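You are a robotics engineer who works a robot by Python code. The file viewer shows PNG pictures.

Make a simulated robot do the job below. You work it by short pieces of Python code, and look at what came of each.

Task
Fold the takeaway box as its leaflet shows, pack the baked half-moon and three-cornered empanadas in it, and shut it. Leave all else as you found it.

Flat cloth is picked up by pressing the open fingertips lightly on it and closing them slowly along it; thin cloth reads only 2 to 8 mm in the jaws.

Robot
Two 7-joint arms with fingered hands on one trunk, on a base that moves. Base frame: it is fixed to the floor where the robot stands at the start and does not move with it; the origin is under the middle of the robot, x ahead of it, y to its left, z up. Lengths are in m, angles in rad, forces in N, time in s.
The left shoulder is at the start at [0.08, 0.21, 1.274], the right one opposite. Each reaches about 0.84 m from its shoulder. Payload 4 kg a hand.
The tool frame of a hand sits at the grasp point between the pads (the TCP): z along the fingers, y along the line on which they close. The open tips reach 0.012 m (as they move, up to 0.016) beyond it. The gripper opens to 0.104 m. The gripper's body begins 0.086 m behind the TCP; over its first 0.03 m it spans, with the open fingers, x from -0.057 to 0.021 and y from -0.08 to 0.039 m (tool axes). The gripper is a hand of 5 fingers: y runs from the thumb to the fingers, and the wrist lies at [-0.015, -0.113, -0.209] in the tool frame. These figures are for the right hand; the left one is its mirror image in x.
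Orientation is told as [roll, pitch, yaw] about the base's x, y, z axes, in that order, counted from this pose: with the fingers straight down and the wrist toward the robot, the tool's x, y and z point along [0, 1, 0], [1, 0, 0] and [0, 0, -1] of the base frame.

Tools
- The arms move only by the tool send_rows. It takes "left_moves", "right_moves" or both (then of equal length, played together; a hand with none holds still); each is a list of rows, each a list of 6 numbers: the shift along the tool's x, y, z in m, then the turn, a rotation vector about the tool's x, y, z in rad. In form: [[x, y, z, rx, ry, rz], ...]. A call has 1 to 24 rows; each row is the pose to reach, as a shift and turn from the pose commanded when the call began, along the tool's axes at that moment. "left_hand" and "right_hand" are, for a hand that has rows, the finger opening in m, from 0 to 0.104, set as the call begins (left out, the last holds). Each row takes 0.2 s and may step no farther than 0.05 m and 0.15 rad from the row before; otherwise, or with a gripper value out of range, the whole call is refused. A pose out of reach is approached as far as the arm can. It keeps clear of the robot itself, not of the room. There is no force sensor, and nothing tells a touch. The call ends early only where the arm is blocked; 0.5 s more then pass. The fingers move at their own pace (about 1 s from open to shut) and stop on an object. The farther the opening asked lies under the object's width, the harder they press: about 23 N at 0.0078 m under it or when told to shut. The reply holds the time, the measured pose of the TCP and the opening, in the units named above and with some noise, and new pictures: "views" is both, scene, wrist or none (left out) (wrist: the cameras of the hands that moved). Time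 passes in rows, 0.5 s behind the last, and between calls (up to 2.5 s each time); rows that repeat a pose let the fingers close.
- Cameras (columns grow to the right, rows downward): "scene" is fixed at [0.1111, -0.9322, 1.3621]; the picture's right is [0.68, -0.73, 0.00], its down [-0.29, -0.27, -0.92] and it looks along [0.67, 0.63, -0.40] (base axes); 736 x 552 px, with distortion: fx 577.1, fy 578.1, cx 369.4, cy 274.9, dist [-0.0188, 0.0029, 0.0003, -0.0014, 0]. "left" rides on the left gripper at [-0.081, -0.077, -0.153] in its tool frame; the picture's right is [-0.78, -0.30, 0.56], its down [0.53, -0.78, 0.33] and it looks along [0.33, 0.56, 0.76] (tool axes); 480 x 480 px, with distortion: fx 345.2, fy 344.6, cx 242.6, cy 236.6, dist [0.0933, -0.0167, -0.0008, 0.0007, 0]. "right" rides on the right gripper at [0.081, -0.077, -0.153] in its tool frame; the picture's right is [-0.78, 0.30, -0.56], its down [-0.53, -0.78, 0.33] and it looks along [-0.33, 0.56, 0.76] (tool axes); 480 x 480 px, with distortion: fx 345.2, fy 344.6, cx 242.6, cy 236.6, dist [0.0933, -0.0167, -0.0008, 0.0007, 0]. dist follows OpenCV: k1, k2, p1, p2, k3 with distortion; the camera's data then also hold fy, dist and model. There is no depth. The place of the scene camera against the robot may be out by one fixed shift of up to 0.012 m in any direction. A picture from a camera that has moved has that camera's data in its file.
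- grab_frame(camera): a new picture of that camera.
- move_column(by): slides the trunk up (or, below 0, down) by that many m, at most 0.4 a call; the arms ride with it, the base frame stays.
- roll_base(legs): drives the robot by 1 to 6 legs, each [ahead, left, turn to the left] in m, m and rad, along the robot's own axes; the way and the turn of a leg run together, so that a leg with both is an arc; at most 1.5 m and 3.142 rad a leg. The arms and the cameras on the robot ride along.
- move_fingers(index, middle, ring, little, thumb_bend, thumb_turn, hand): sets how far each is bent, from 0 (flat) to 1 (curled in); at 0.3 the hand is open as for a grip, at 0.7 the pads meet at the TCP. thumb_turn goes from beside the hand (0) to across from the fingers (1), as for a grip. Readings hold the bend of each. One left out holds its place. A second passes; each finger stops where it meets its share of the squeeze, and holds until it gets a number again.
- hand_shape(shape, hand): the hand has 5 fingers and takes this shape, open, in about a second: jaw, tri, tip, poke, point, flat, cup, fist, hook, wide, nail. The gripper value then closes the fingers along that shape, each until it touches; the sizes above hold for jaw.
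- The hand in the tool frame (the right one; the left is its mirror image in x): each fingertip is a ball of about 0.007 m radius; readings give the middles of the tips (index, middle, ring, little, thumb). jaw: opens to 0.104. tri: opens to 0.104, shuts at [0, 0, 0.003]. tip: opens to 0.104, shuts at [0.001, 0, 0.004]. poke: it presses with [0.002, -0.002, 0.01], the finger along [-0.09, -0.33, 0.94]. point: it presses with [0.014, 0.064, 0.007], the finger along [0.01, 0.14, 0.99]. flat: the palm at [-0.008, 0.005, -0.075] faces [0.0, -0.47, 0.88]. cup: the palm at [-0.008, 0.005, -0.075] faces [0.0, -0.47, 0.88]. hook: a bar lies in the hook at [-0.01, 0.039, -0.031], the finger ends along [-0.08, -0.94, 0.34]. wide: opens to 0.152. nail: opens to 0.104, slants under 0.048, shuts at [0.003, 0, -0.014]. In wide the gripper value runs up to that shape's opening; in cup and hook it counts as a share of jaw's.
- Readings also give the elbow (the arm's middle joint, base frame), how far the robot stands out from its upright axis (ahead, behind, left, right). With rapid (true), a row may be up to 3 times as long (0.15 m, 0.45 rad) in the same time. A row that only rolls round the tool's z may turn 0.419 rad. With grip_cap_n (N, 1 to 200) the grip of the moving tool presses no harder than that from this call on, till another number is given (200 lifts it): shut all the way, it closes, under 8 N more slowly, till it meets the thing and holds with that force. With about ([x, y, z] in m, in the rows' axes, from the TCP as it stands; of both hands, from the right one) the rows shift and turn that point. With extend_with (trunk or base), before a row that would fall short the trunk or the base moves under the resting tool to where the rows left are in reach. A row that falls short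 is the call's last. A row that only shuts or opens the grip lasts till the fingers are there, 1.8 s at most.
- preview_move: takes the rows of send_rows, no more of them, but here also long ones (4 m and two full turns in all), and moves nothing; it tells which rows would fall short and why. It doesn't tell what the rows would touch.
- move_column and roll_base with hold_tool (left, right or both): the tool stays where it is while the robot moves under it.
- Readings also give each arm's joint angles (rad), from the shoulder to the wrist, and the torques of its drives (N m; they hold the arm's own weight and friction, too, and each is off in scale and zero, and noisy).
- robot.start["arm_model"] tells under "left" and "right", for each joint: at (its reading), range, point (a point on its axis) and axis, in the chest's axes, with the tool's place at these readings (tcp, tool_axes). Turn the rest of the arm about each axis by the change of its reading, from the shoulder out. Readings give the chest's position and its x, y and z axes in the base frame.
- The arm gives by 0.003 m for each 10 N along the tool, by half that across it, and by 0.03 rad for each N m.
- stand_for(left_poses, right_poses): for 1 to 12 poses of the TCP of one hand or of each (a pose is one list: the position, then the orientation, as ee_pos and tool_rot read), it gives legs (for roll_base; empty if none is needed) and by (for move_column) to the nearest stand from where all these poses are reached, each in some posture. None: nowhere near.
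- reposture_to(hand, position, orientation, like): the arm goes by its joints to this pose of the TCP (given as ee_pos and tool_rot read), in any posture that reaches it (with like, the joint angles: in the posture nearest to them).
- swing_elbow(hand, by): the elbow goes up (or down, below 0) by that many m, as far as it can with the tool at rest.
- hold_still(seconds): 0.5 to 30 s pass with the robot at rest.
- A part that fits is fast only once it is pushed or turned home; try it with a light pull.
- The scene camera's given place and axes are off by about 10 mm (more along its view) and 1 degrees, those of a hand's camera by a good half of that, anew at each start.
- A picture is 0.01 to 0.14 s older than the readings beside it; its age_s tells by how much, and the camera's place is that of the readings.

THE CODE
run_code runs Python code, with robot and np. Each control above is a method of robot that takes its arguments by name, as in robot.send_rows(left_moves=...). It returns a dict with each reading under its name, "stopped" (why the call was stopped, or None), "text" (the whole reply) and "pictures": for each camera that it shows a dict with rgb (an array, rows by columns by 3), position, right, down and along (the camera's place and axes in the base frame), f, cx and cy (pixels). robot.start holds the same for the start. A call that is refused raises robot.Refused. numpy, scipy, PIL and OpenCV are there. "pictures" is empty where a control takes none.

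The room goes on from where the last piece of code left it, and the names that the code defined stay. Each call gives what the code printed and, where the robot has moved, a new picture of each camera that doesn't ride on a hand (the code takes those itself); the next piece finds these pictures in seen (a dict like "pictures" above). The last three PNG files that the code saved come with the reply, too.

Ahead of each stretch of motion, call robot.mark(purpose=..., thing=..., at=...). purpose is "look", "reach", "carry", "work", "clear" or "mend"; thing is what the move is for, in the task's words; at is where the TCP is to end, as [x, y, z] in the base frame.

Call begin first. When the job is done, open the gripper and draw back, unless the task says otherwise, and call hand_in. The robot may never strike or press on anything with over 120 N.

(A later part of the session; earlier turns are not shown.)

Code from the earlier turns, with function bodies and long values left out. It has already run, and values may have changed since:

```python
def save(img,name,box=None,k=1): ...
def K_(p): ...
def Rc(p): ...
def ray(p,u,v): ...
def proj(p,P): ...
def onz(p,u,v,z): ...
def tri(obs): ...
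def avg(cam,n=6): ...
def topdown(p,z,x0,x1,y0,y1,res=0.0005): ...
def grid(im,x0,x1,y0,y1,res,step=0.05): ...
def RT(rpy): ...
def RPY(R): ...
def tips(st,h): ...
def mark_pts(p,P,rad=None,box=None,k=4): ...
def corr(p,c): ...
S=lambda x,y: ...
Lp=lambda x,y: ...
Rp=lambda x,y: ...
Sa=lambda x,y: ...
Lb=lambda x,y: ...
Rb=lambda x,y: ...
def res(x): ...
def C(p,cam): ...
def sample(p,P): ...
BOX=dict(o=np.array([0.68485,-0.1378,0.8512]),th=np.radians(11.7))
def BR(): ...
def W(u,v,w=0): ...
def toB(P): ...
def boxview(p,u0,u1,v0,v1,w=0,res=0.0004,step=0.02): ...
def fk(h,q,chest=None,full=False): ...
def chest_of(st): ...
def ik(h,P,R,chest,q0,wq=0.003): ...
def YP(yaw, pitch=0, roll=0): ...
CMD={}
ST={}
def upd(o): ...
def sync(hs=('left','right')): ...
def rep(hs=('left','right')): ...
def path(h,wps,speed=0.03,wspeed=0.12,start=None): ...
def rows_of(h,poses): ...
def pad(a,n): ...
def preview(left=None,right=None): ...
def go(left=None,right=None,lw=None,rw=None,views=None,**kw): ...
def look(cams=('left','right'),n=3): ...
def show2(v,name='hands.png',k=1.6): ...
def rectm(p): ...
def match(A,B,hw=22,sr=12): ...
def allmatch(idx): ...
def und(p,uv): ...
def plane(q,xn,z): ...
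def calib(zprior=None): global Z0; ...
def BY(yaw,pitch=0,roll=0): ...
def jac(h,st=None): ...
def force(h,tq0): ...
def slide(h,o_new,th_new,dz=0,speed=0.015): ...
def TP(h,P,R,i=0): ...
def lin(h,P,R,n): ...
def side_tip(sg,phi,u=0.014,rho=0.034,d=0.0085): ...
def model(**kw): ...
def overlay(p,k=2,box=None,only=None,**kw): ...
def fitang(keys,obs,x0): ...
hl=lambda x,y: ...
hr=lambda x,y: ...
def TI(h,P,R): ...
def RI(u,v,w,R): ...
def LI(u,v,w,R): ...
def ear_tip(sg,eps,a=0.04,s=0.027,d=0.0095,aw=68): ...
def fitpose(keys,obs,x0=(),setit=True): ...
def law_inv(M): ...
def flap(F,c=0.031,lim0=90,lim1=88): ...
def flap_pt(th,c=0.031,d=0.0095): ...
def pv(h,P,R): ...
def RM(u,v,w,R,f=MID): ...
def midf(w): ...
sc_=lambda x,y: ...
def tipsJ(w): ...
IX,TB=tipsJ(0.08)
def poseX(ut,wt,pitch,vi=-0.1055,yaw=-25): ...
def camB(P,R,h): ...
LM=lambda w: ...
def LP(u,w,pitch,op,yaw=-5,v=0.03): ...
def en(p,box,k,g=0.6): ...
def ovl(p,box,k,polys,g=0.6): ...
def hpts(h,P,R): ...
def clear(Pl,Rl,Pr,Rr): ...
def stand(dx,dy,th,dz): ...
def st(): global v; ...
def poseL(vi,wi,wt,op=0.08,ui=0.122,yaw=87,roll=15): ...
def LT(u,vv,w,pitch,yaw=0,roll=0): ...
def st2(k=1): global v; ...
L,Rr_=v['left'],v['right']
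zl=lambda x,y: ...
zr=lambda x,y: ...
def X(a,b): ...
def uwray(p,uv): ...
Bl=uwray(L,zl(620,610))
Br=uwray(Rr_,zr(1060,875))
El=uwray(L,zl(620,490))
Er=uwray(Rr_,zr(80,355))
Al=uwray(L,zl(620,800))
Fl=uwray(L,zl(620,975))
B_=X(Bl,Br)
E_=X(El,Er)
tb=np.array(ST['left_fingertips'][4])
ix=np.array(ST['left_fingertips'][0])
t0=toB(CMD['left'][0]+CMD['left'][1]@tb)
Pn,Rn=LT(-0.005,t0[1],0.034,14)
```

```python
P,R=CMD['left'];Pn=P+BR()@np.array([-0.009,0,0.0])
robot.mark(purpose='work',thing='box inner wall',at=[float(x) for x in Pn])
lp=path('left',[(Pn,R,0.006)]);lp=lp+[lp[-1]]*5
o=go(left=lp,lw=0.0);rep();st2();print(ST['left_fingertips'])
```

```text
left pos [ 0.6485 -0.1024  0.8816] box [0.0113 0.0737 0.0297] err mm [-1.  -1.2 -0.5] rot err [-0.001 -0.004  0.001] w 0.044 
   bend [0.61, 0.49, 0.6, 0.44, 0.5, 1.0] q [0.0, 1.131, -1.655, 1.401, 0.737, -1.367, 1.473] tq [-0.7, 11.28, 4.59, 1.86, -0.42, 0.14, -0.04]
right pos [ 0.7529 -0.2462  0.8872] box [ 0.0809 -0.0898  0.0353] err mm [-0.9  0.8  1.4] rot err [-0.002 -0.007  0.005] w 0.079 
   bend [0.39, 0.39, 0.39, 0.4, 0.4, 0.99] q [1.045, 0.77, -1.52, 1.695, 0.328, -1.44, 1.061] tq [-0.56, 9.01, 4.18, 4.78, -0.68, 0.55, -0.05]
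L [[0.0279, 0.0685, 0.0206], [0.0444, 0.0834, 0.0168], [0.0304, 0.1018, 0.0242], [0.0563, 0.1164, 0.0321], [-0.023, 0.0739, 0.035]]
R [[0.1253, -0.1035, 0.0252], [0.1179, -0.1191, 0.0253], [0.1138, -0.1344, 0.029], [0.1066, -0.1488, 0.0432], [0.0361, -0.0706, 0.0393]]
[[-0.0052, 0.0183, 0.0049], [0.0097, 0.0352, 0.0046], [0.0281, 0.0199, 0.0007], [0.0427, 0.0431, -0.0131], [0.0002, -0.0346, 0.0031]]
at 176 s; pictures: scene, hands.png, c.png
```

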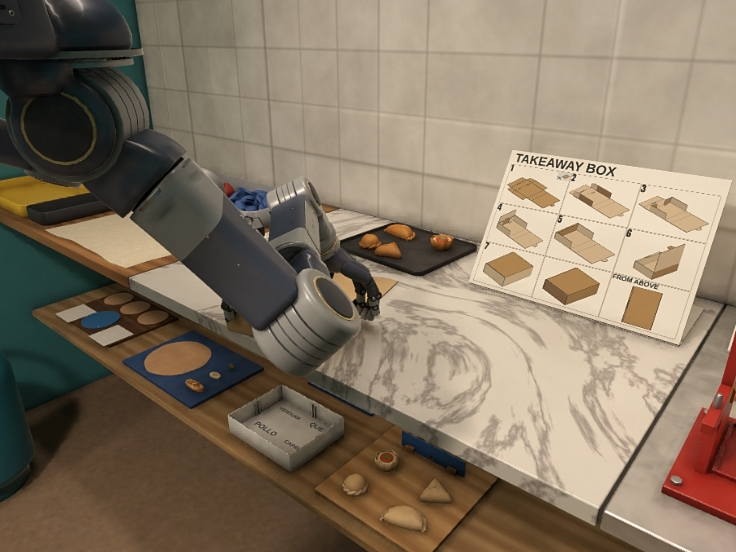

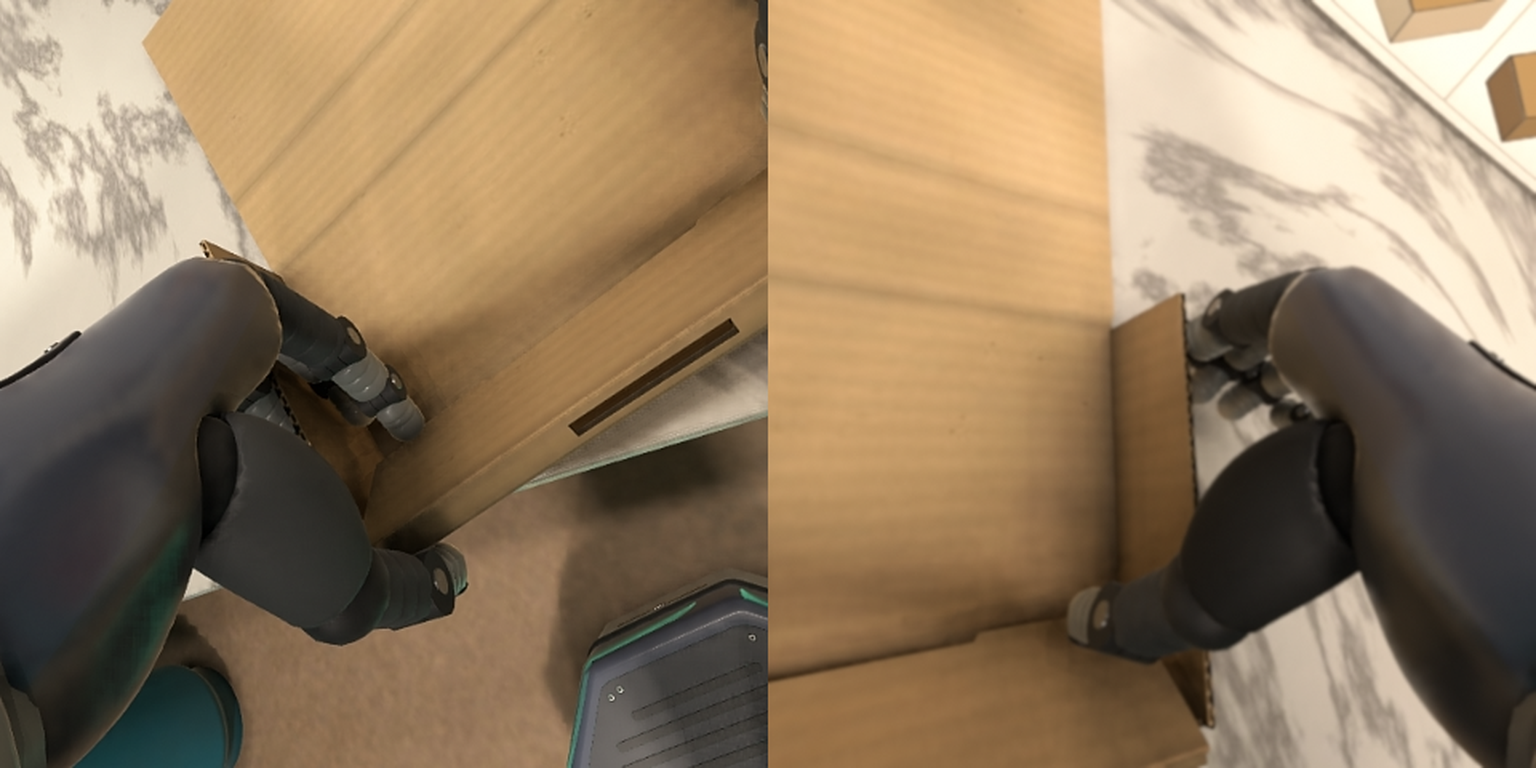

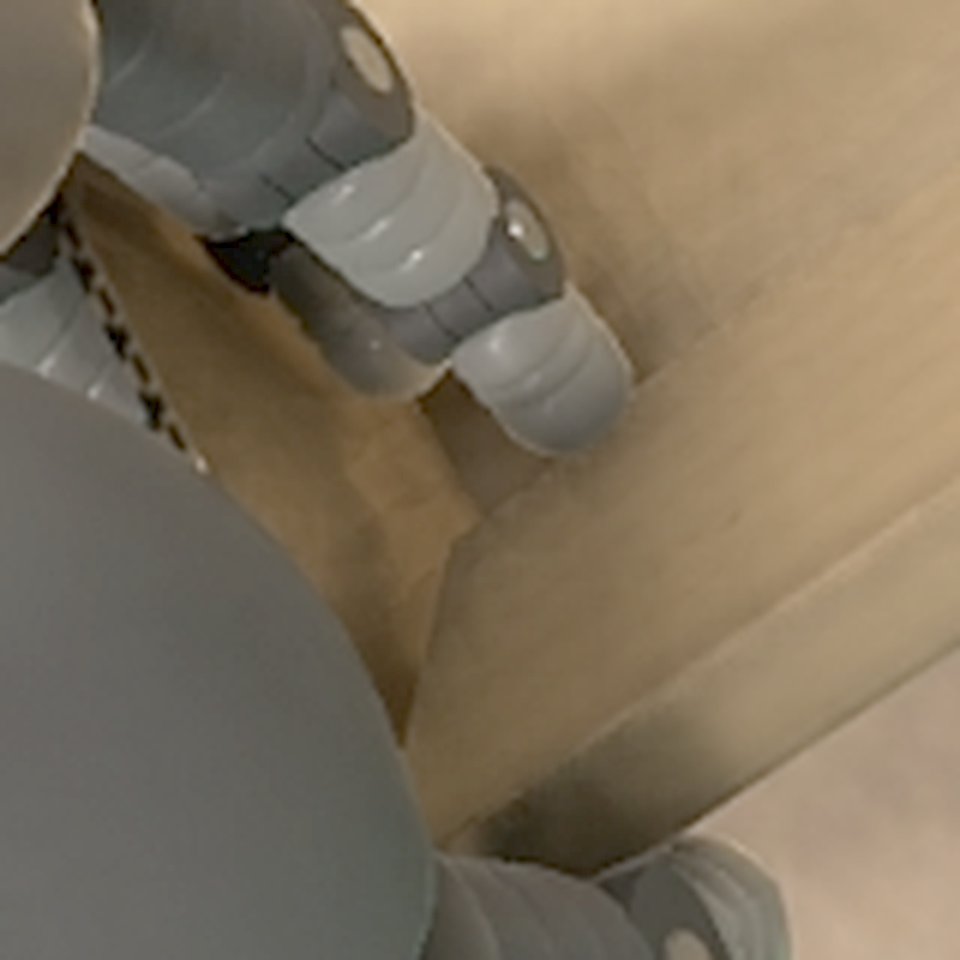

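```python
o=robot.grab_frame(camera='left');print(o['text'][:700])
v=look(('left','right'),6);show2(v)
```

```text
taken
at 176 s; pictures: hands.png
```

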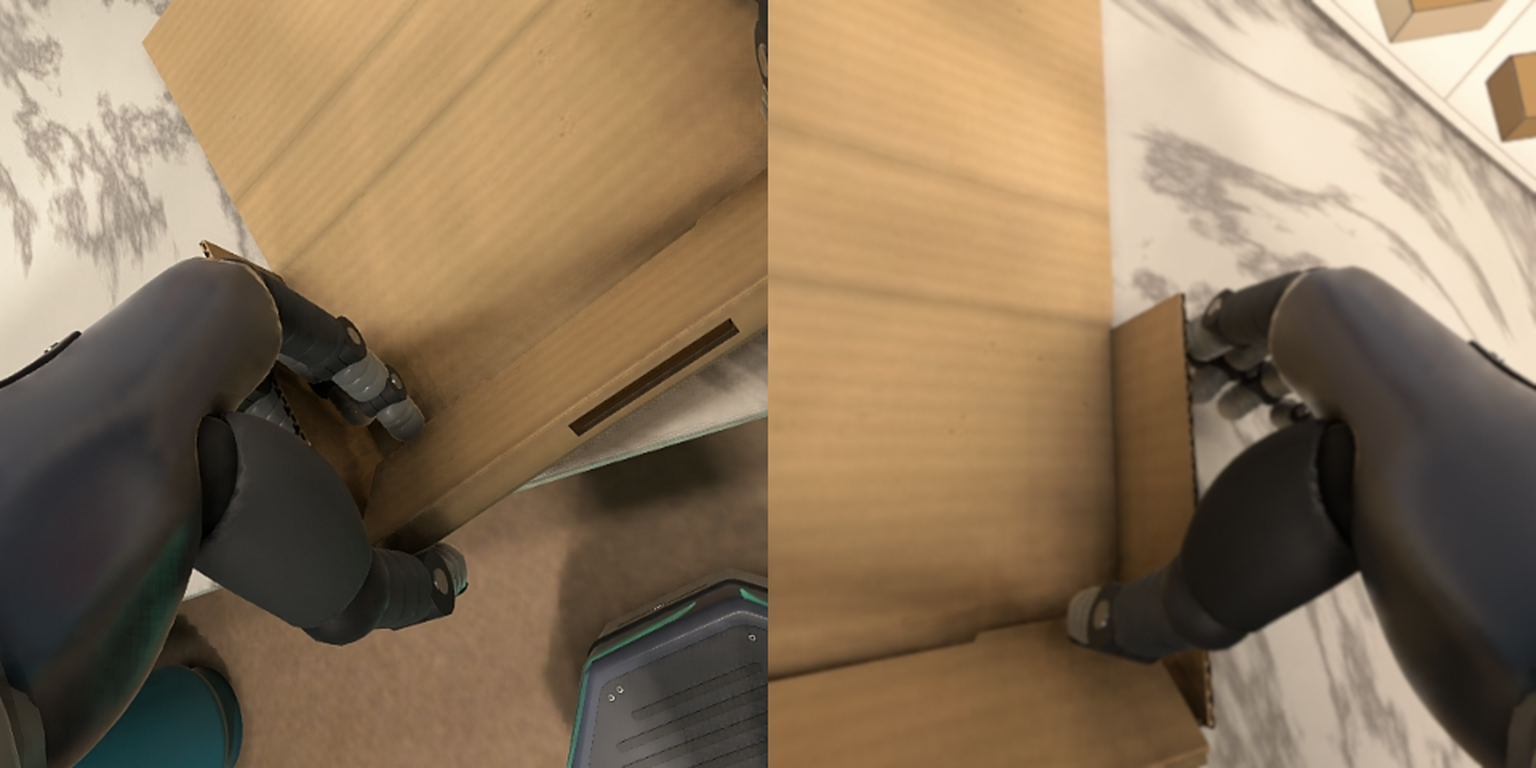

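```python
L,Rr_=v['left'],v['right']
obs=[(L,'lid',3,hl(143,43)),(L,'wallL',2,hl(203,243)),(Rr_,'base',2,hr(1114,329)),(Rr_,'wallR',2,hr(1182,295)),(Rr_,'wallR',1,hr(1211,724))]
fitpose(['aL','aR'],obs,[88,85])
Bl=uwray(L,hl(620,372));Br=uwray(Rr_,hr(1150,760));El=uwray(L,hl(620,281));Er=uwray(Rr_,hr(900,652));Al=uwray(L,hl(620,425))
B_=X(Bl,Br);E_=X(El,Er);print('B',B_,'E',E_,'len',np.linalg.norm(B_-E_),'beta',np.degrees(np.arctan2(B_[1]-E_[1],E_[0]-B_[0])))
print('A',Al[0]+Al[1]*(0.049-Al[0][1])/Al[1][1])
print('L',toB(tips(ST,'left')).round(4).tolist());print('R',toB(tips(ST,'right')).round(4).tolist())
```

```text
o [ 0.6511 -0.1845  0.8519] th 17.3 {'aL': np.float64(88.9), 'aR': np.float64(87.2)} [ 1.8  0.4 -0.4 -0.4 -0.6 -1.8  0.3 -3.2  1.4  2.9]
B [0.003  0.0565] E [0.0324 0.0215] len 0.04569710482593644 beta 49.91013624699427
A [-0.0066  0.049 ]
L [[0.0381, 0.0727, 0.0206], [0.0557, 0.0863, 0.0168], [0.0432, 0.1057, 0.0242], [0.07, 0.1183, 0.0321], [-0.0123, 0.0819, 0.035]]
R [[0.1221, -0.1062, 0.0252], [0.1135, -0.1212, 0.0253], [0.1083, -0.1362, 0.029], [0.1, -0.15, 0.0432], [0.0357, -0.0666, 0.0393]]
at 176 s; pictures: none, as the robot has not moved
```

```python
robot.mark(purpose='mend',thing='box inner wall',at=[float(x) for x in CMD['left'][0]])
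upd(robot.move_fingers(hand='left',ring=0.3,little=0.3));print(ST['left_bend'],ST['left_fingertips'])
ix=np.array(ST['left_fingertips'][0]);i0=toB(CMD['left'][0]+CMD['left'][1]@ix);print(i0)
Rn=BY(5,12,0);Pn=W(i0[0]-0.001,0.0665,0.0235)-Rn@ix
print([toB(Pn+Rn@np.array(f)).round(4).tolist() for f in ST['left_fingertips']])
def poseX2(ut,wt,pitch,vi,yaw=-25,roll=0):
    R=BY(yaw,pitch,roll);d=(R@(IX-TB))@BR();return W(ut,vi-d[1],wt)-R@TB,R
for roll in (-10,0,10):
    Pq,Rq=poseX2(0.036,0.038,7,-0.1035,roll=roll);print(roll,clear(Pn,Rn,Pq,Rq),toB(hpts('right',Pq,Rq)[1][0]).round(3))
```

```text
[0.61, 0.53, 0.36, 0.33, 0.5, 1.0] [[-0.0062, 0.0181, 0.0041], [0.0105, 0.0301, 0.0035], [0.0273, 0.0512, 0.001], [0.0421, 0.0537, -0.0174], [-0.0003, -0.035, 0.0024]]
[0.0393 0.0725 0.0219]
[[0.0383, 0.0665, 0.0235], [0.0487, 0.0842, 0.0216], [0.0683, 0.1028, 0.0197], [0.0733, 0.118, 0.0371], [-0.0136, 0.0679, 0.0362]]
-10 (np.float64(-0.014), 0, 1) [ 0.009 -0.033  0.255]
0 (np.float64(-0.0), 0, 1) [-0.006 -0.066  0.256]
10 (np.float64(0.006), 0, 0) [-0.023 -0.099  0.25 ]
at 178 s; pictures: scene
```

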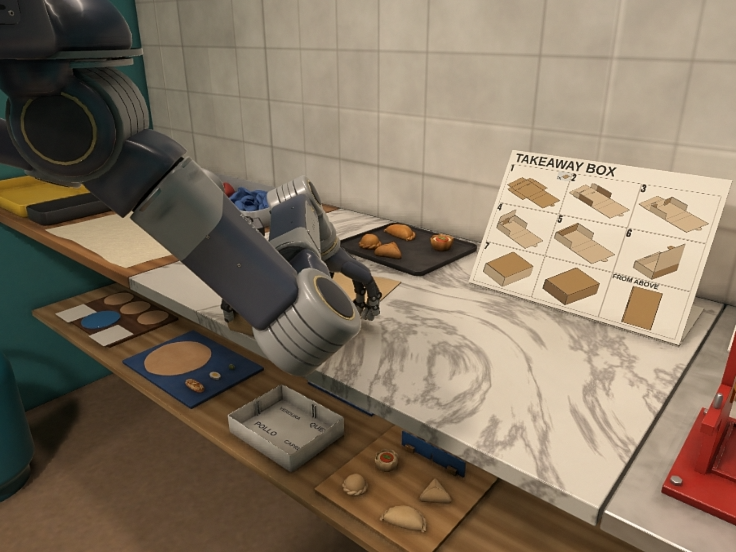

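```python
st2()
```

```text
L [[0.0379, 0.072, 0.0211], [0.0509, 0.0878, 0.0188], [0.0731, 0.103, 0.0162], [0.081, 0.1173, 0.0335], [-0.0127, 0.0816, 0.0354]]
R [[0.1222, -0.1064, 0.0256], [0.1136, -0.1214, 0.0257], [0.1084, -0.1364, 0.0293], [0.1001, -0.1502, 0.0435], [0.0373, -0.0659, 0.0392]]
at 178 s; pictures: hands.png, c.png
```

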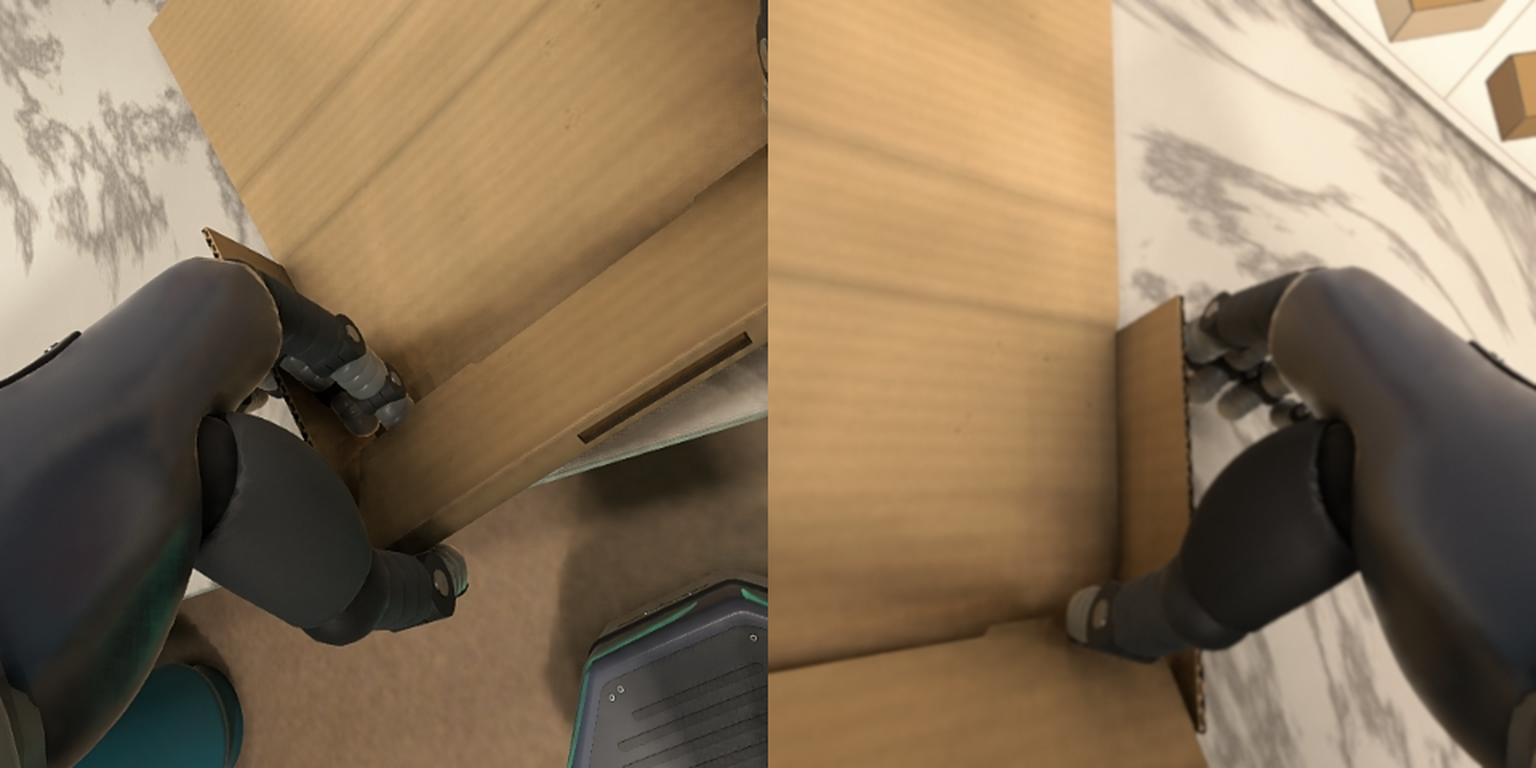

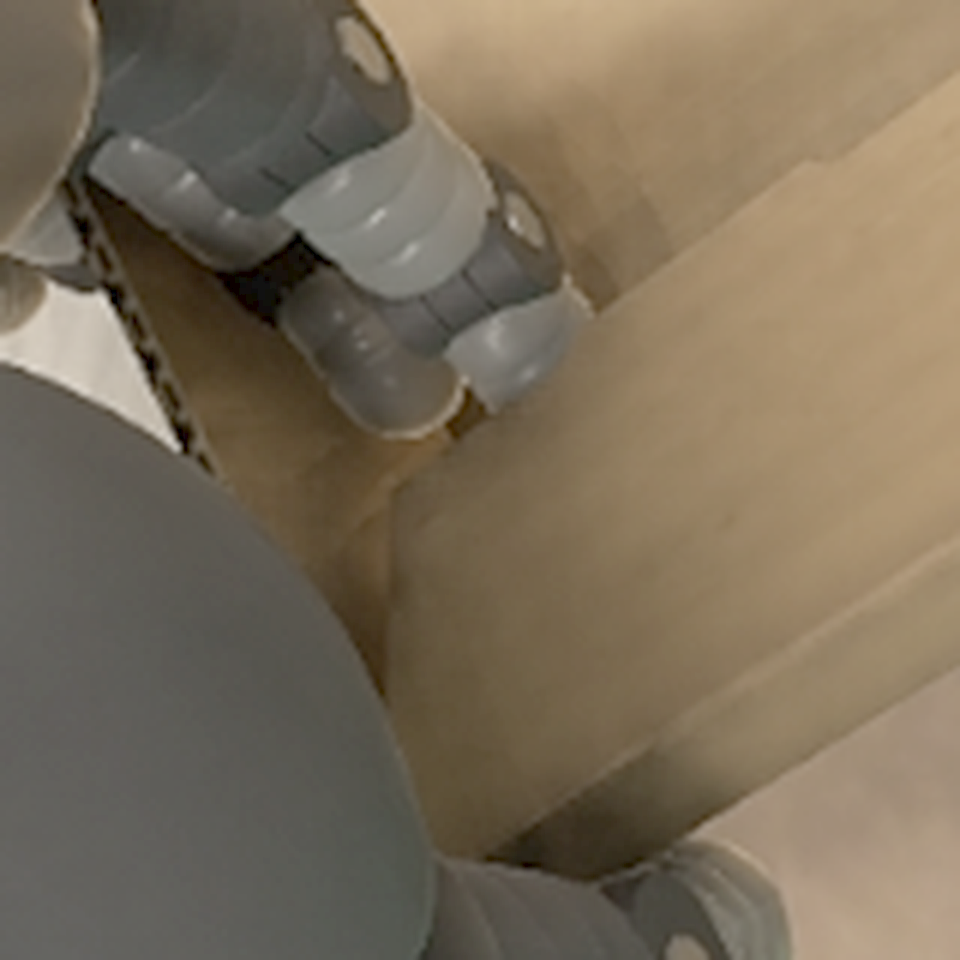

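```python
v=look(('left','right'),6);L,Rr_=v['left'],v['right']
obs=[(L,'lid',3,hl(149,29)),(L,'wallL',2,hl(206,230)),(Rr_,'base',2,hr(1118,333)),(Rr_,'wallR',2,hr(1180,297)),(Rr_,'wallR',1,hr(1201,731))]
fitpose(['aL','aR'],obs,[88,88])
Bl=uwray(L,hl(620,393));El=uwray(L,hl(620,256));Er=uwray(Rr_,hr(900,649));Al=uwray(L,hl(620,428))
E_=X(El,Er);print('E',E_)
for w in (0.054,0.056,0.058): 
    b=Bl[0]+Bl[1]*(w-Bl[0][1])/Bl[1][1];print('B',b,np.linalg.norm(b-E_))
print('A',Al[0]+Al[1]*(0.048-Al[0][1])/Al[1][1])
print('L',toB(tips(ST,'left')).round(4).tolist());print('R',toB(tips(ST,'right')).round(4).tolist());rep()
```

```text
o [ 0.6515 -0.1845  0.8519] th 16.42 {'aL': np.float64(90.0), 'aR': np.float64(91.7)} [ 0.8 -0.  -0.4 -0.4  0.  -2.1 -0.5 -2.6  1.6  2.9]
E [0.035  0.0317]
B [-0.0013  0.054 ] 0.04262987628719727
B [-0.0016  0.056 ] 0.043963899027908655
B [-0.0019  0.058 ] 0.0453489730700662
A [-0.0077  0.048 ]
L [[0.0365, 0.0727, 0.0211], [0.0492, 0.0887, 0.0188], [0.0712, 0.1043, 0.0162], [0.0789, 0.1187, 0.0335], [-0.0143, 0.0815, 0.0354]]
R [[0.1235, -0.1044, 0.0256], [0.1151, -0.1195, 0.0257], [0.1101, -0.1345, 0.0293], [0.102, -0.1485, 0.0435], [0.038, -0.0652, 0.0392]]
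left pos [ 0.6483 -0.1022  0.8813] box [0.0202 0.0799 0.0294] err mm [-1.2 -1.  -0.8] rot err [-0.    -0.003  0.003] w 0.0388 
   bend [0.61, 0.53, 0.36, 0.33, 0.5, 1.0] q [-0.002, 1.131, -1.655, 1.401, 0.735, -1.368, 1.475] tq [-0.64, 11.93, 5.35, 2.39, -0.61, 0.65, -0.07]
right pos [ 0.7531 -0.2463  0.8877] box [ 0.08   -0.088   0.0358] err mm [-0.7  0.7  1.9] rot err [ 0.001 -0.006  0.003] w 0.0795 
   bend [0.39, 0.39, 0.39, 0.4, 0.4, 0.99] q [1.044, 0.771, -1.517, 1.693, 0.332, -1.442, 1.061] tq [-1.01, 8.45, 3.38, 4.77, -0.3, 0.54, -0.11]
at 178 s; pictures: none, as the robot has not moved
```

```python
P,R=CMD['left'];Pn=P+BR()@np.array([0.006,0,0.001])
Pq,Rq=poseX2(0.034,0.0365,8,-0.1035,yaw=-28,roll=6)
print(toB(Pq),toB(CMD['right'][0]),clear(Pn,R,Pq,Rq))
robot.mark(purpose='mend',thing='box inner wall',at=[float(x) for x in Pn])
o=go(left=path('left',[(Pn,R,0.003)]),right=path('right',[(Pq,Rq,0.003)],wspeed=0.06))
upd(robot.move_fingers(hand='left',index=0.48,middle=0.48));rep();st2()
```

```text
[ 0.0751 -0.0876  0.0324] [ 0.0805 -0.0889  0.034 ] (np.float64(0.013), 0, 0)
left pos [ 0.654  -0.1005  0.8838] box [0.0262 0.0799 0.0319] err mm [-1.3 -1.   0.7] rot err [-0.    -0.003  0.003] w 0.0575 
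   bend [0.49, 0.48, 0.32, 0.33, 0.48, 1.0] q [-0.003, 1.136, -1.646, 1.388, 0.744, -1.365, 1.459] tq [-1.21, 12.83, 5.48, 2.07, -0.78, 0.72, 0.0]
right pos [ 0.7492 -0.247   0.887 ] box [ 0.0761 -0.0876  0.0351] err mm [0.9 0.3 2.7] rot err [-0.    -0.009 -0.002] w 0.0807 
   bend [0.4, 0.39, 0.39, 0.4, 0.39, 0.99] q [1.166, 0.716, -1.541, 1.74, 0.344, -1.353, 1.033] tq [-1.2, 6.83, 2.8, 5.45, 0.08, 0.69, -0.18]
L [[0.0582, 0.0727, 0.0198], [0.0607, 0.0888, 0.0189], [0.0823, 0.1031, 0.0174], [0.0848, 0.1187, 0.036], [-0.0109, 0.0825, 0.0395]]
R [[0.1197, -0.1033, 0.0255], [0.1114, -0.1185, 0.024], [0.1061, -0.1337, 0.026], [0.0972, -0.1488, 0.0384], [0.0333, -0.0641, 0.0387]]
at 180 s; pictures: scene, hands.png, c.png
```

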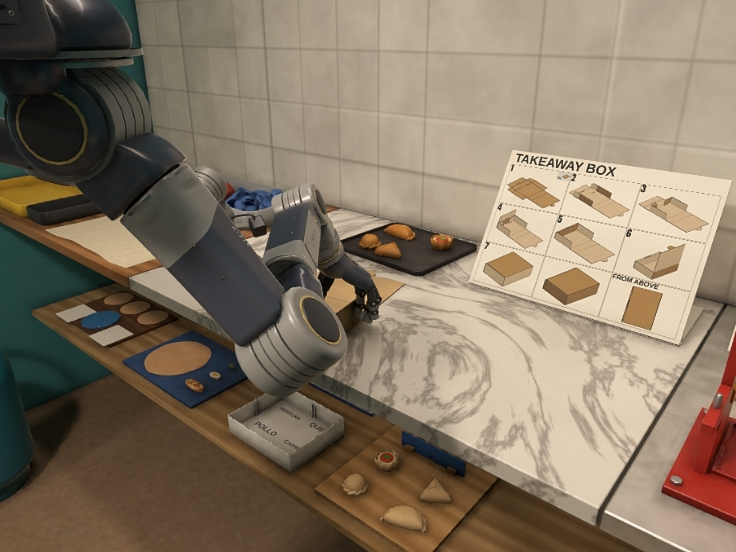

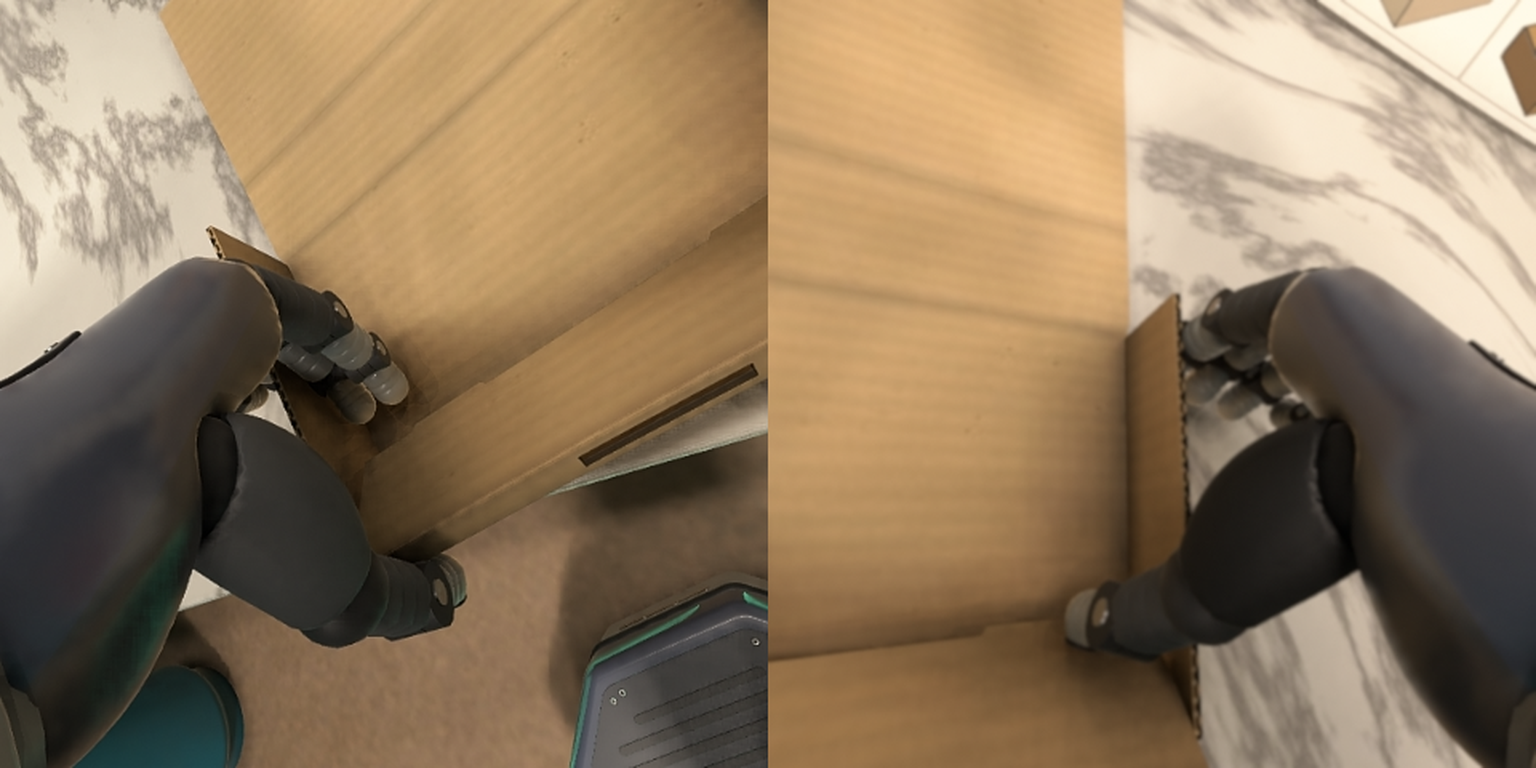

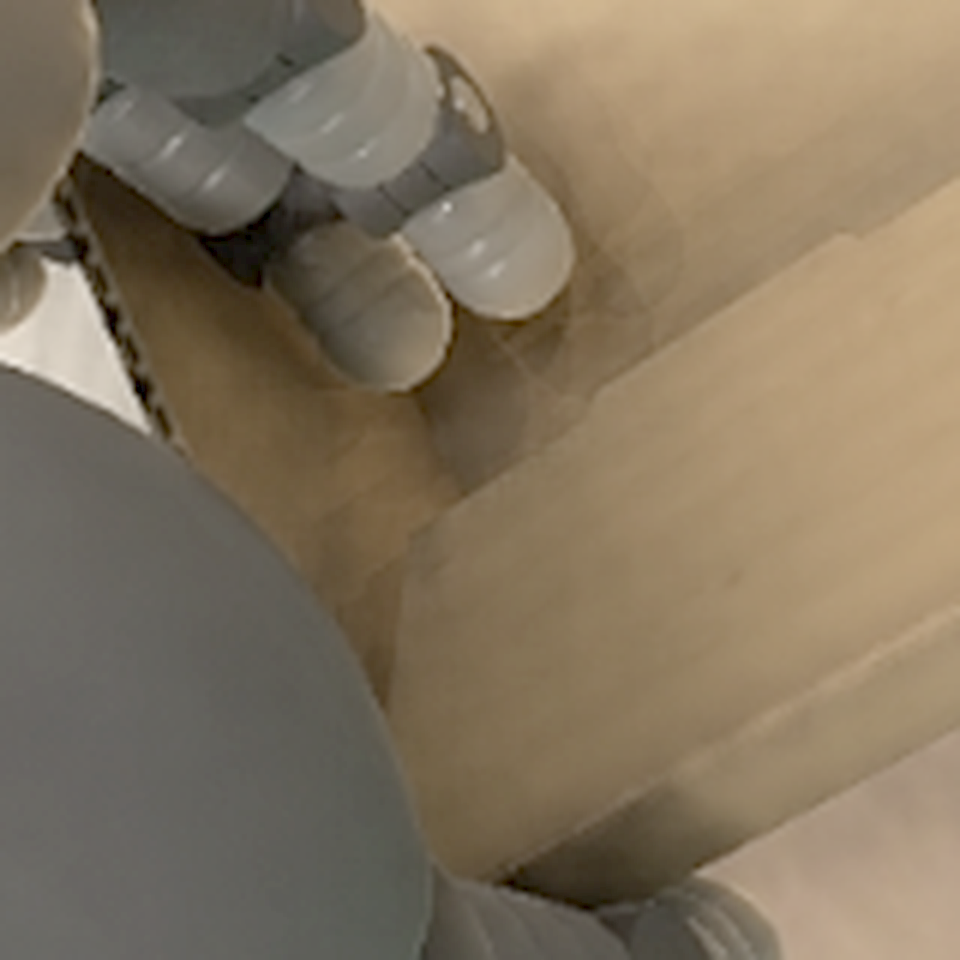

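```python
v=look(('left','right'),6);L,Rr_=v['left'],v['right']
obs=[(L,'lid',3,hl(160,9)),(L,'wallL',2,hl(210,229)),(Rr_,'base',2,hr(1128,340)),(Rr_,'wallR',2,hr(1175,295)),(Rr_,'wallR',1,hr(1197,738))]
fitpose(['aL','aR'],obs,[88,88])
Bl=uwray(L,hl(620,412));El=uwray(L,hl(620,294));Er=uwray(Rr_,hr(900,645));Al=uwray(L,hl(620,452))
E_=X(El,Er);print('E',E_)
for w in (0.054,0.056,0.058): 
    b=Bl[0]+Bl[1]*(w-Bl[0][1])/Bl[1][1];print('B',b,np.linalg.norm(b-E_))
print('A',Al[0]+Al[1]*(0.048-Al[0][1])/Al[1][1])
print('L',toB(tips(ST,'left')).round(4).tolist());print('R',toB(tips(ST,'right')).round(4).tolist());print(ST['left_fingertips'],ST['right_elbow'])
```

```text
o [ 0.6517 -0.1796  0.8519] th 13.36 {'aL': np.float64(88.3), 'aR': np.float64(93.2)} [ 2.2  2.5 -1.1 -1.1  1.1 -2.5  1.5 -1.8 -0.6  2. ]
E [0.0314 0.0286]
B [-0.0015  0.054 ] 0.041561227109707194
B [-0.0018  0.056 ] 0.043003856802696826
B [-0.002  0.058] 0.044491003528018554
A [-0.0094  0.048 ]
L [[0.0529, 0.071, 0.0198], [0.0546, 0.0872, 0.0189], [0.0754, 0.1026, 0.0174], [0.077, 0.1183, 0.036], [-0.0166, 0.0771, 0.0395]]
R [[0.1237, -0.1015, 0.0255], [0.1163, -0.1171, 0.024], [0.1118, -0.1326, 0.026], [0.1036, -0.1481, 0.0384], [0.0354, -0.067, 0.0387]]
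[[-0.0053, 0.0343, 0.0041], [0.0109, 0.0361, 0.0045], [0.0264, 0.0566, 0.001], [0.0421, 0.0537, -0.0174], [0.0005, -0.0379, 0.0015]] [0.4549, -0.4814, 1.0476]
at 180 s; pictures: none, as the robot has not moved
```

```python
tb=np.array(ST['left_fingertips'][4])
Pn,Rn=LT(-0.012,0.0665,0.0395,1,yaw=7)
print([toB(Pn+Rn@np.array(f)).round(4).tolist() for f in ST['left_fingertips']],clear(Pn,Rn,*CMD['right']))
robot.mark(purpose='work',thing='box inner wall',at=[float(x) for x in Pn])
o=go(left=path('left',[(Pn,Rn,0.005)],wspeed=0.08))
print('L',toB(tips(ST,'left')).round(4).tolist())
upd(robot.move_fingers(hand='left',index=0.76,middle=0.76,thumb_bend=0.68));rep();st2();print(ST['left_fingertips'])
```

```text
[[0.0603, 0.0695, 0.0356], [0.0601, 0.0858, 0.0352], [0.0786, 0.1037, 0.0384], [0.0742, 0.119, 0.0568], [-0.012, 0.0665, 0.0395]] (np.float64(0.013), 0, 1)
L [[0.0581, 0.0694, 0.0352], [0.0559, 0.0853, 0.035], [0.0787, 0.1053, 0.0377], [0.0729, 0.1196, 0.0569], [-0.0131, 0.0681, 0.0384]]
left pos [ 0.6588 -0.1053  0.8926] box [0.0241 0.0706 0.0407] err mm [-1.5 -0.3  0.4] rot err [0.    0.002 0.004] w 0.0155 
   bend [0.74, 0.73, 0.29, 0.32, 0.58, 1.0] q [-0.072, 1.133, -1.712, 1.456, 0.518, -1.489, 1.759] tq [-1.5, 11.74, 5.12, 1.9, -0.86, 0.47, 0.02]
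right pos [ 0.7486 -0.2472  0.8846] box [ 0.0787 -0.0882  0.0327] err mm [0.3 0.1 0.3] rot err [-0.001 -0.01   0.   ] w 0.0809 
   bend [0.39, 0.39, 0.39, 0.4, 0.38, 0.99] q [1.166, 0.716, -1.545, 1.74, 0.344, -1.351, 1.031] tq [-1.2, 7.07, 3.35, 5.97, 0.02, 0.9, -0.1]
L [[0.0262, 0.0645, 0.0446], [0.0272, 0.0804, 0.0457], [0.0821, 0.1044, 0.0422], [0.0746, 0.1208, 0.0581], [-0.0038, 0.0669, 0.0374]]
R [[0.1224, -0.1022, 0.0239], [0.1157, -0.1171, 0.0216], [0.1112, -0.1326, 0.0237], [0.1031, -0.1481, 0.0361], [0.0357, -0.0675, 0.0362]]
[[-0.0063, 0.0012, -0.0039], [0.0093, 0.0042, -0.0051], [0.0262, 0.0617, -0.0026], [0.0435, 0.056, -0.0184], [-0.0002, -0.0281, 0.0039]]
at 183 s; pictures: scene, hands.png, c.png
```

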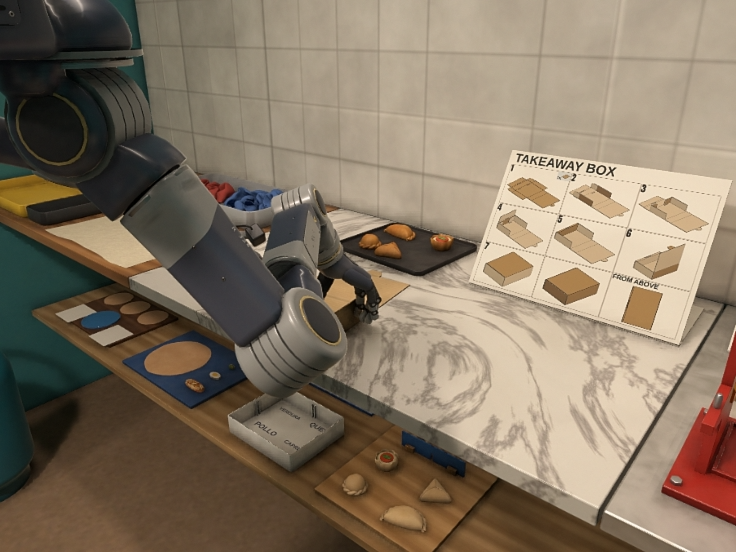

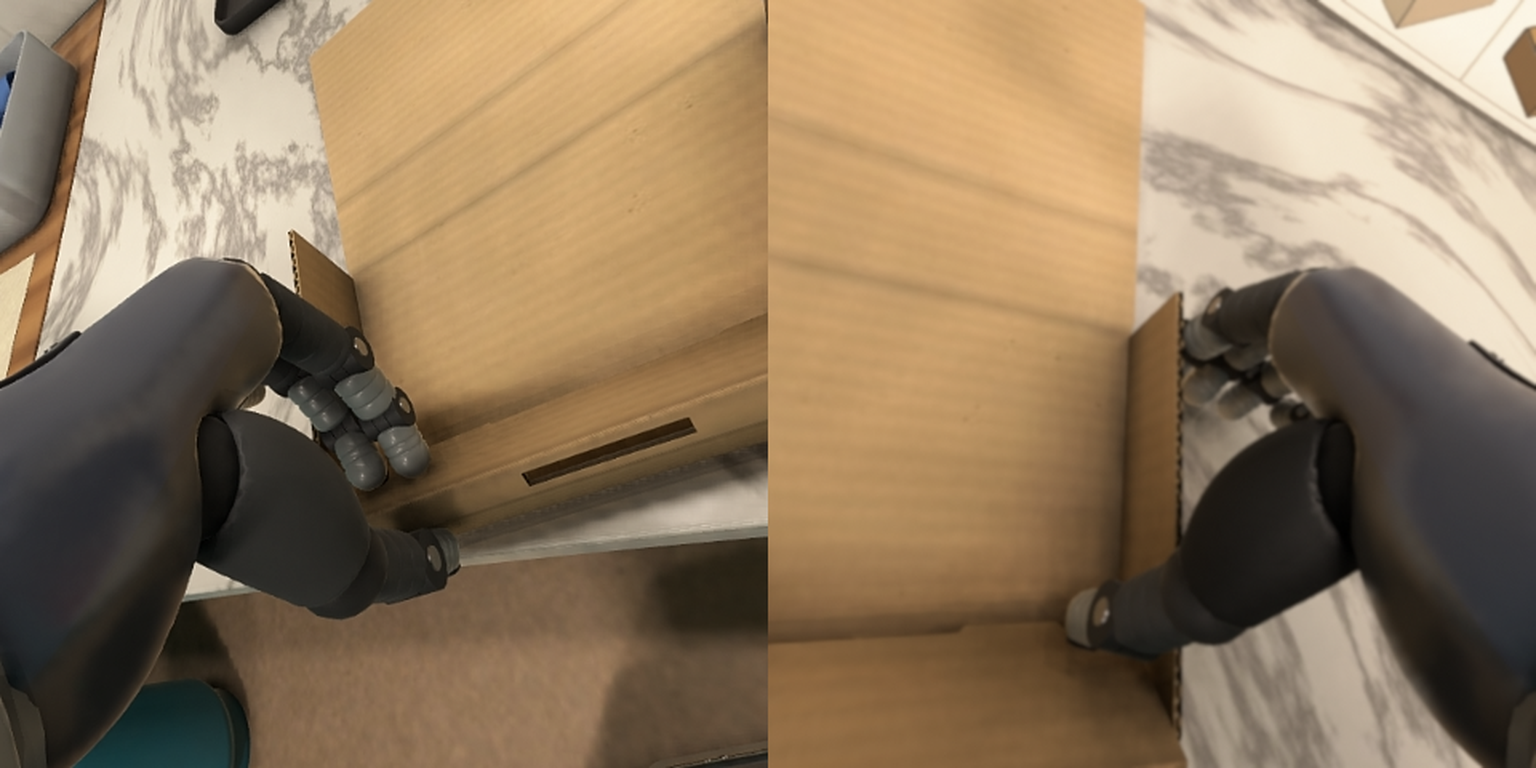

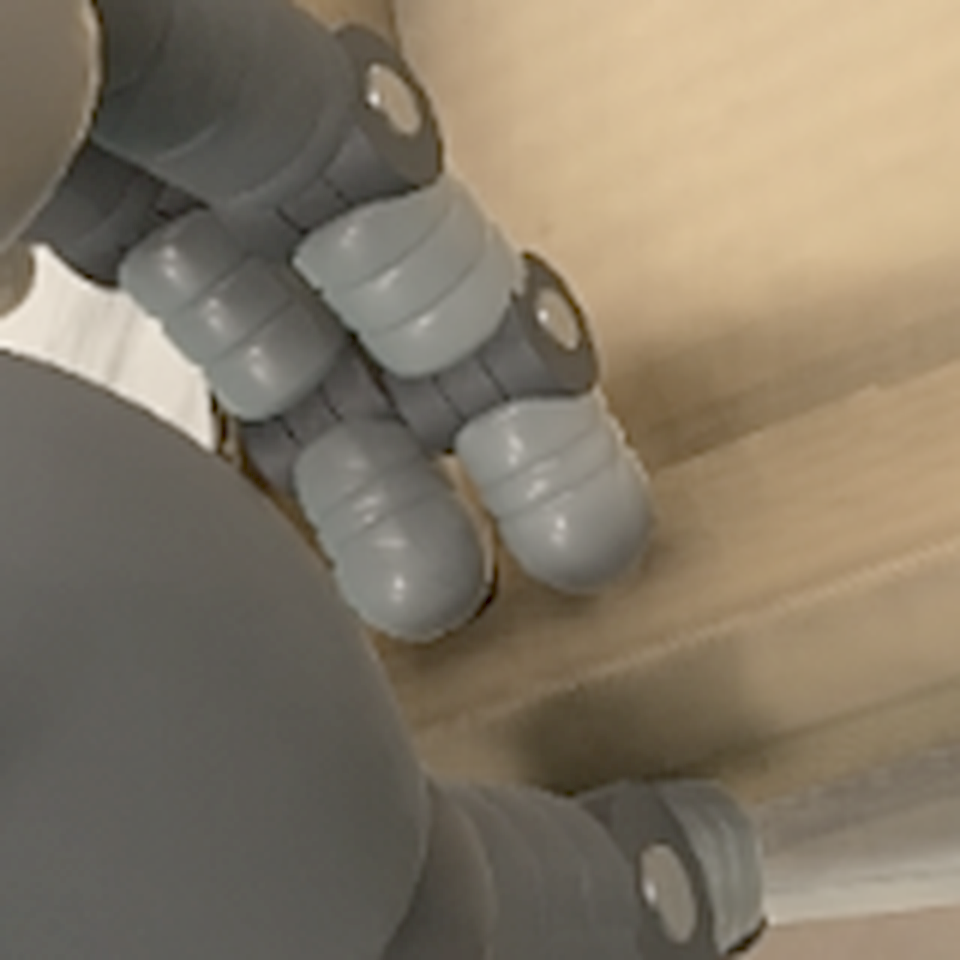

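```python
L,Rr_=v['left'],v['right']
obs=[(L,'lid',3,hl(311,54)),(L,'wallL',2,hl(292,233)),(L,'base',3,hl(354,279)),(Rr_,'base',2,hr(1130,340)),(Rr_,'wallR',2,hr(1179,294)),(Rr_,'wallR',1,hr(1177,724))]
fitpose(['aL','aR'],obs,[88,88])
print('L',toB(tips(ST,'left')).round(4).tolist());print('R',toB(tips(ST,'right')).round(4).tolist())
P,R=CMD['left'];tb=np.array(ST['left_fingertips'][4]);t0=toB(P+R@tb);yw=np.degrees(ST['left_tool_rot'][2]-BOX['th']);print(t0,yw)
Pn,Rn=LT(t0[0]+0.001,t0[1]+0.002,0.024,11,yaw=yw-2)
print([toB(Pn+Rn@np.array(f)).round(4).tolist() for f in ST['left_fingertips']],clear(Pn,Rn,*CMD['right']))
```

```text
o [ 0.6563 -0.1744  0.8519] th 10.77 {'aL': np.float64(90.7), 'aR': np.float64(94.3)} [-0.4  2.6 -1.5 -2.2 -0.2 -1.4  2.5 -4.9  0.6 -4.6  0.8  5.8]
L [[0.0177, 0.0614, 0.0446], [0.018, 0.0773, 0.0457], [0.0717, 0.1037, 0.0422], [0.0635, 0.1198, 0.0581], [-0.0124, 0.0624, 0.0374]]
R [[0.1214, -0.1008, 0.0239], [0.1154, -0.116, 0.0216], [0.1116, -0.1317, 0.0237], [0.1042, -0.1476, 0.0361], [0.0332, -0.0701, 0.0362]]
[-0.0108  0.0625  0.0369] 9.80252018307309
[[0.021, 0.0626, 0.0261], [0.022, 0.0785, 0.0267], [0.0752, 0.1028, 0.0132], [0.0703, 0.1196, 0.0298], [-0.0098, 0.0645, 0.024]] (np.float64(0.01), 0, 0)
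at 183 s; pictures: none, as the robot has not moved
```

```python
Pq,Rq=CMD['right'];Pq=Pq+BR()@np.array([0.002,-0.0025,0.001])
robot.mark(purpose='work',thing='box inner wall',at=[float(x) for x in Pn])
o=go(left=path('left',[(Pn,Rn,0.004)],wspeed=0.06),right=path('right',[(Pq,Rq,0.002)]));rep();st2();print(ST['left_fingertips'])
```

```text
left pos [ 0.6616 -0.1027  0.8781] box [0.0186 0.0694 0.0262] err mm [0.2 0.9 3.8] rot err [-0.002 -0.002  0.006] w 0.0119 
   bend [0.75, 0.75, 0.27, 0.31, 0.58, 1.0] q [-0.047, 1.127, -1.656, 1.354, 0.686, -1.391, 1.59] tq [-1.47, 10.42, 3.85, 1.67, -0.15, 0.67, -0.06]
right pos [ 0.7496 -0.2487  0.8865] box [ 0.0778 -0.0905  0.0346] err mm [-1.1  0.7  1.2] rot err [-0.001 -0.01   0.002] w 0.081 
   bend [0.4, 0.39, 0.39, 0.4, 0.39, 0.99] q [1.166, 0.721, -1.538, 1.733, 0.353, -1.346, 1.023] tq [-0.79, 8.2, 3.77, 5.72, -0.46, 0.87, -0.07]
L [[0.0183, 0.0628, 0.0309], [0.0199, 0.0797, 0.0327], [0.0784, 0.1055, 0.0176], [0.0703, 0.1208, 0.0336], [-0.0089, 0.0654, 0.0274]]
R [[0.122, -0.1019, 0.0253], [0.1161, -0.1176, 0.0235], [0.1124, -0.1333, 0.0256], [0.105, -0.1492, 0.038], [0.0339, -0.0719, 0.0381]]
[[-0.0065, -0.0021, -0.0044], [0.01, 0.0015, -0.0069], [0.0272, 0.0648, -0.0038], [0.0435, 0.056, -0.0184], [-0.0001, -0.0275, 0.0041]]
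at 184 s; pictures: scene, hands.png, c.png
```

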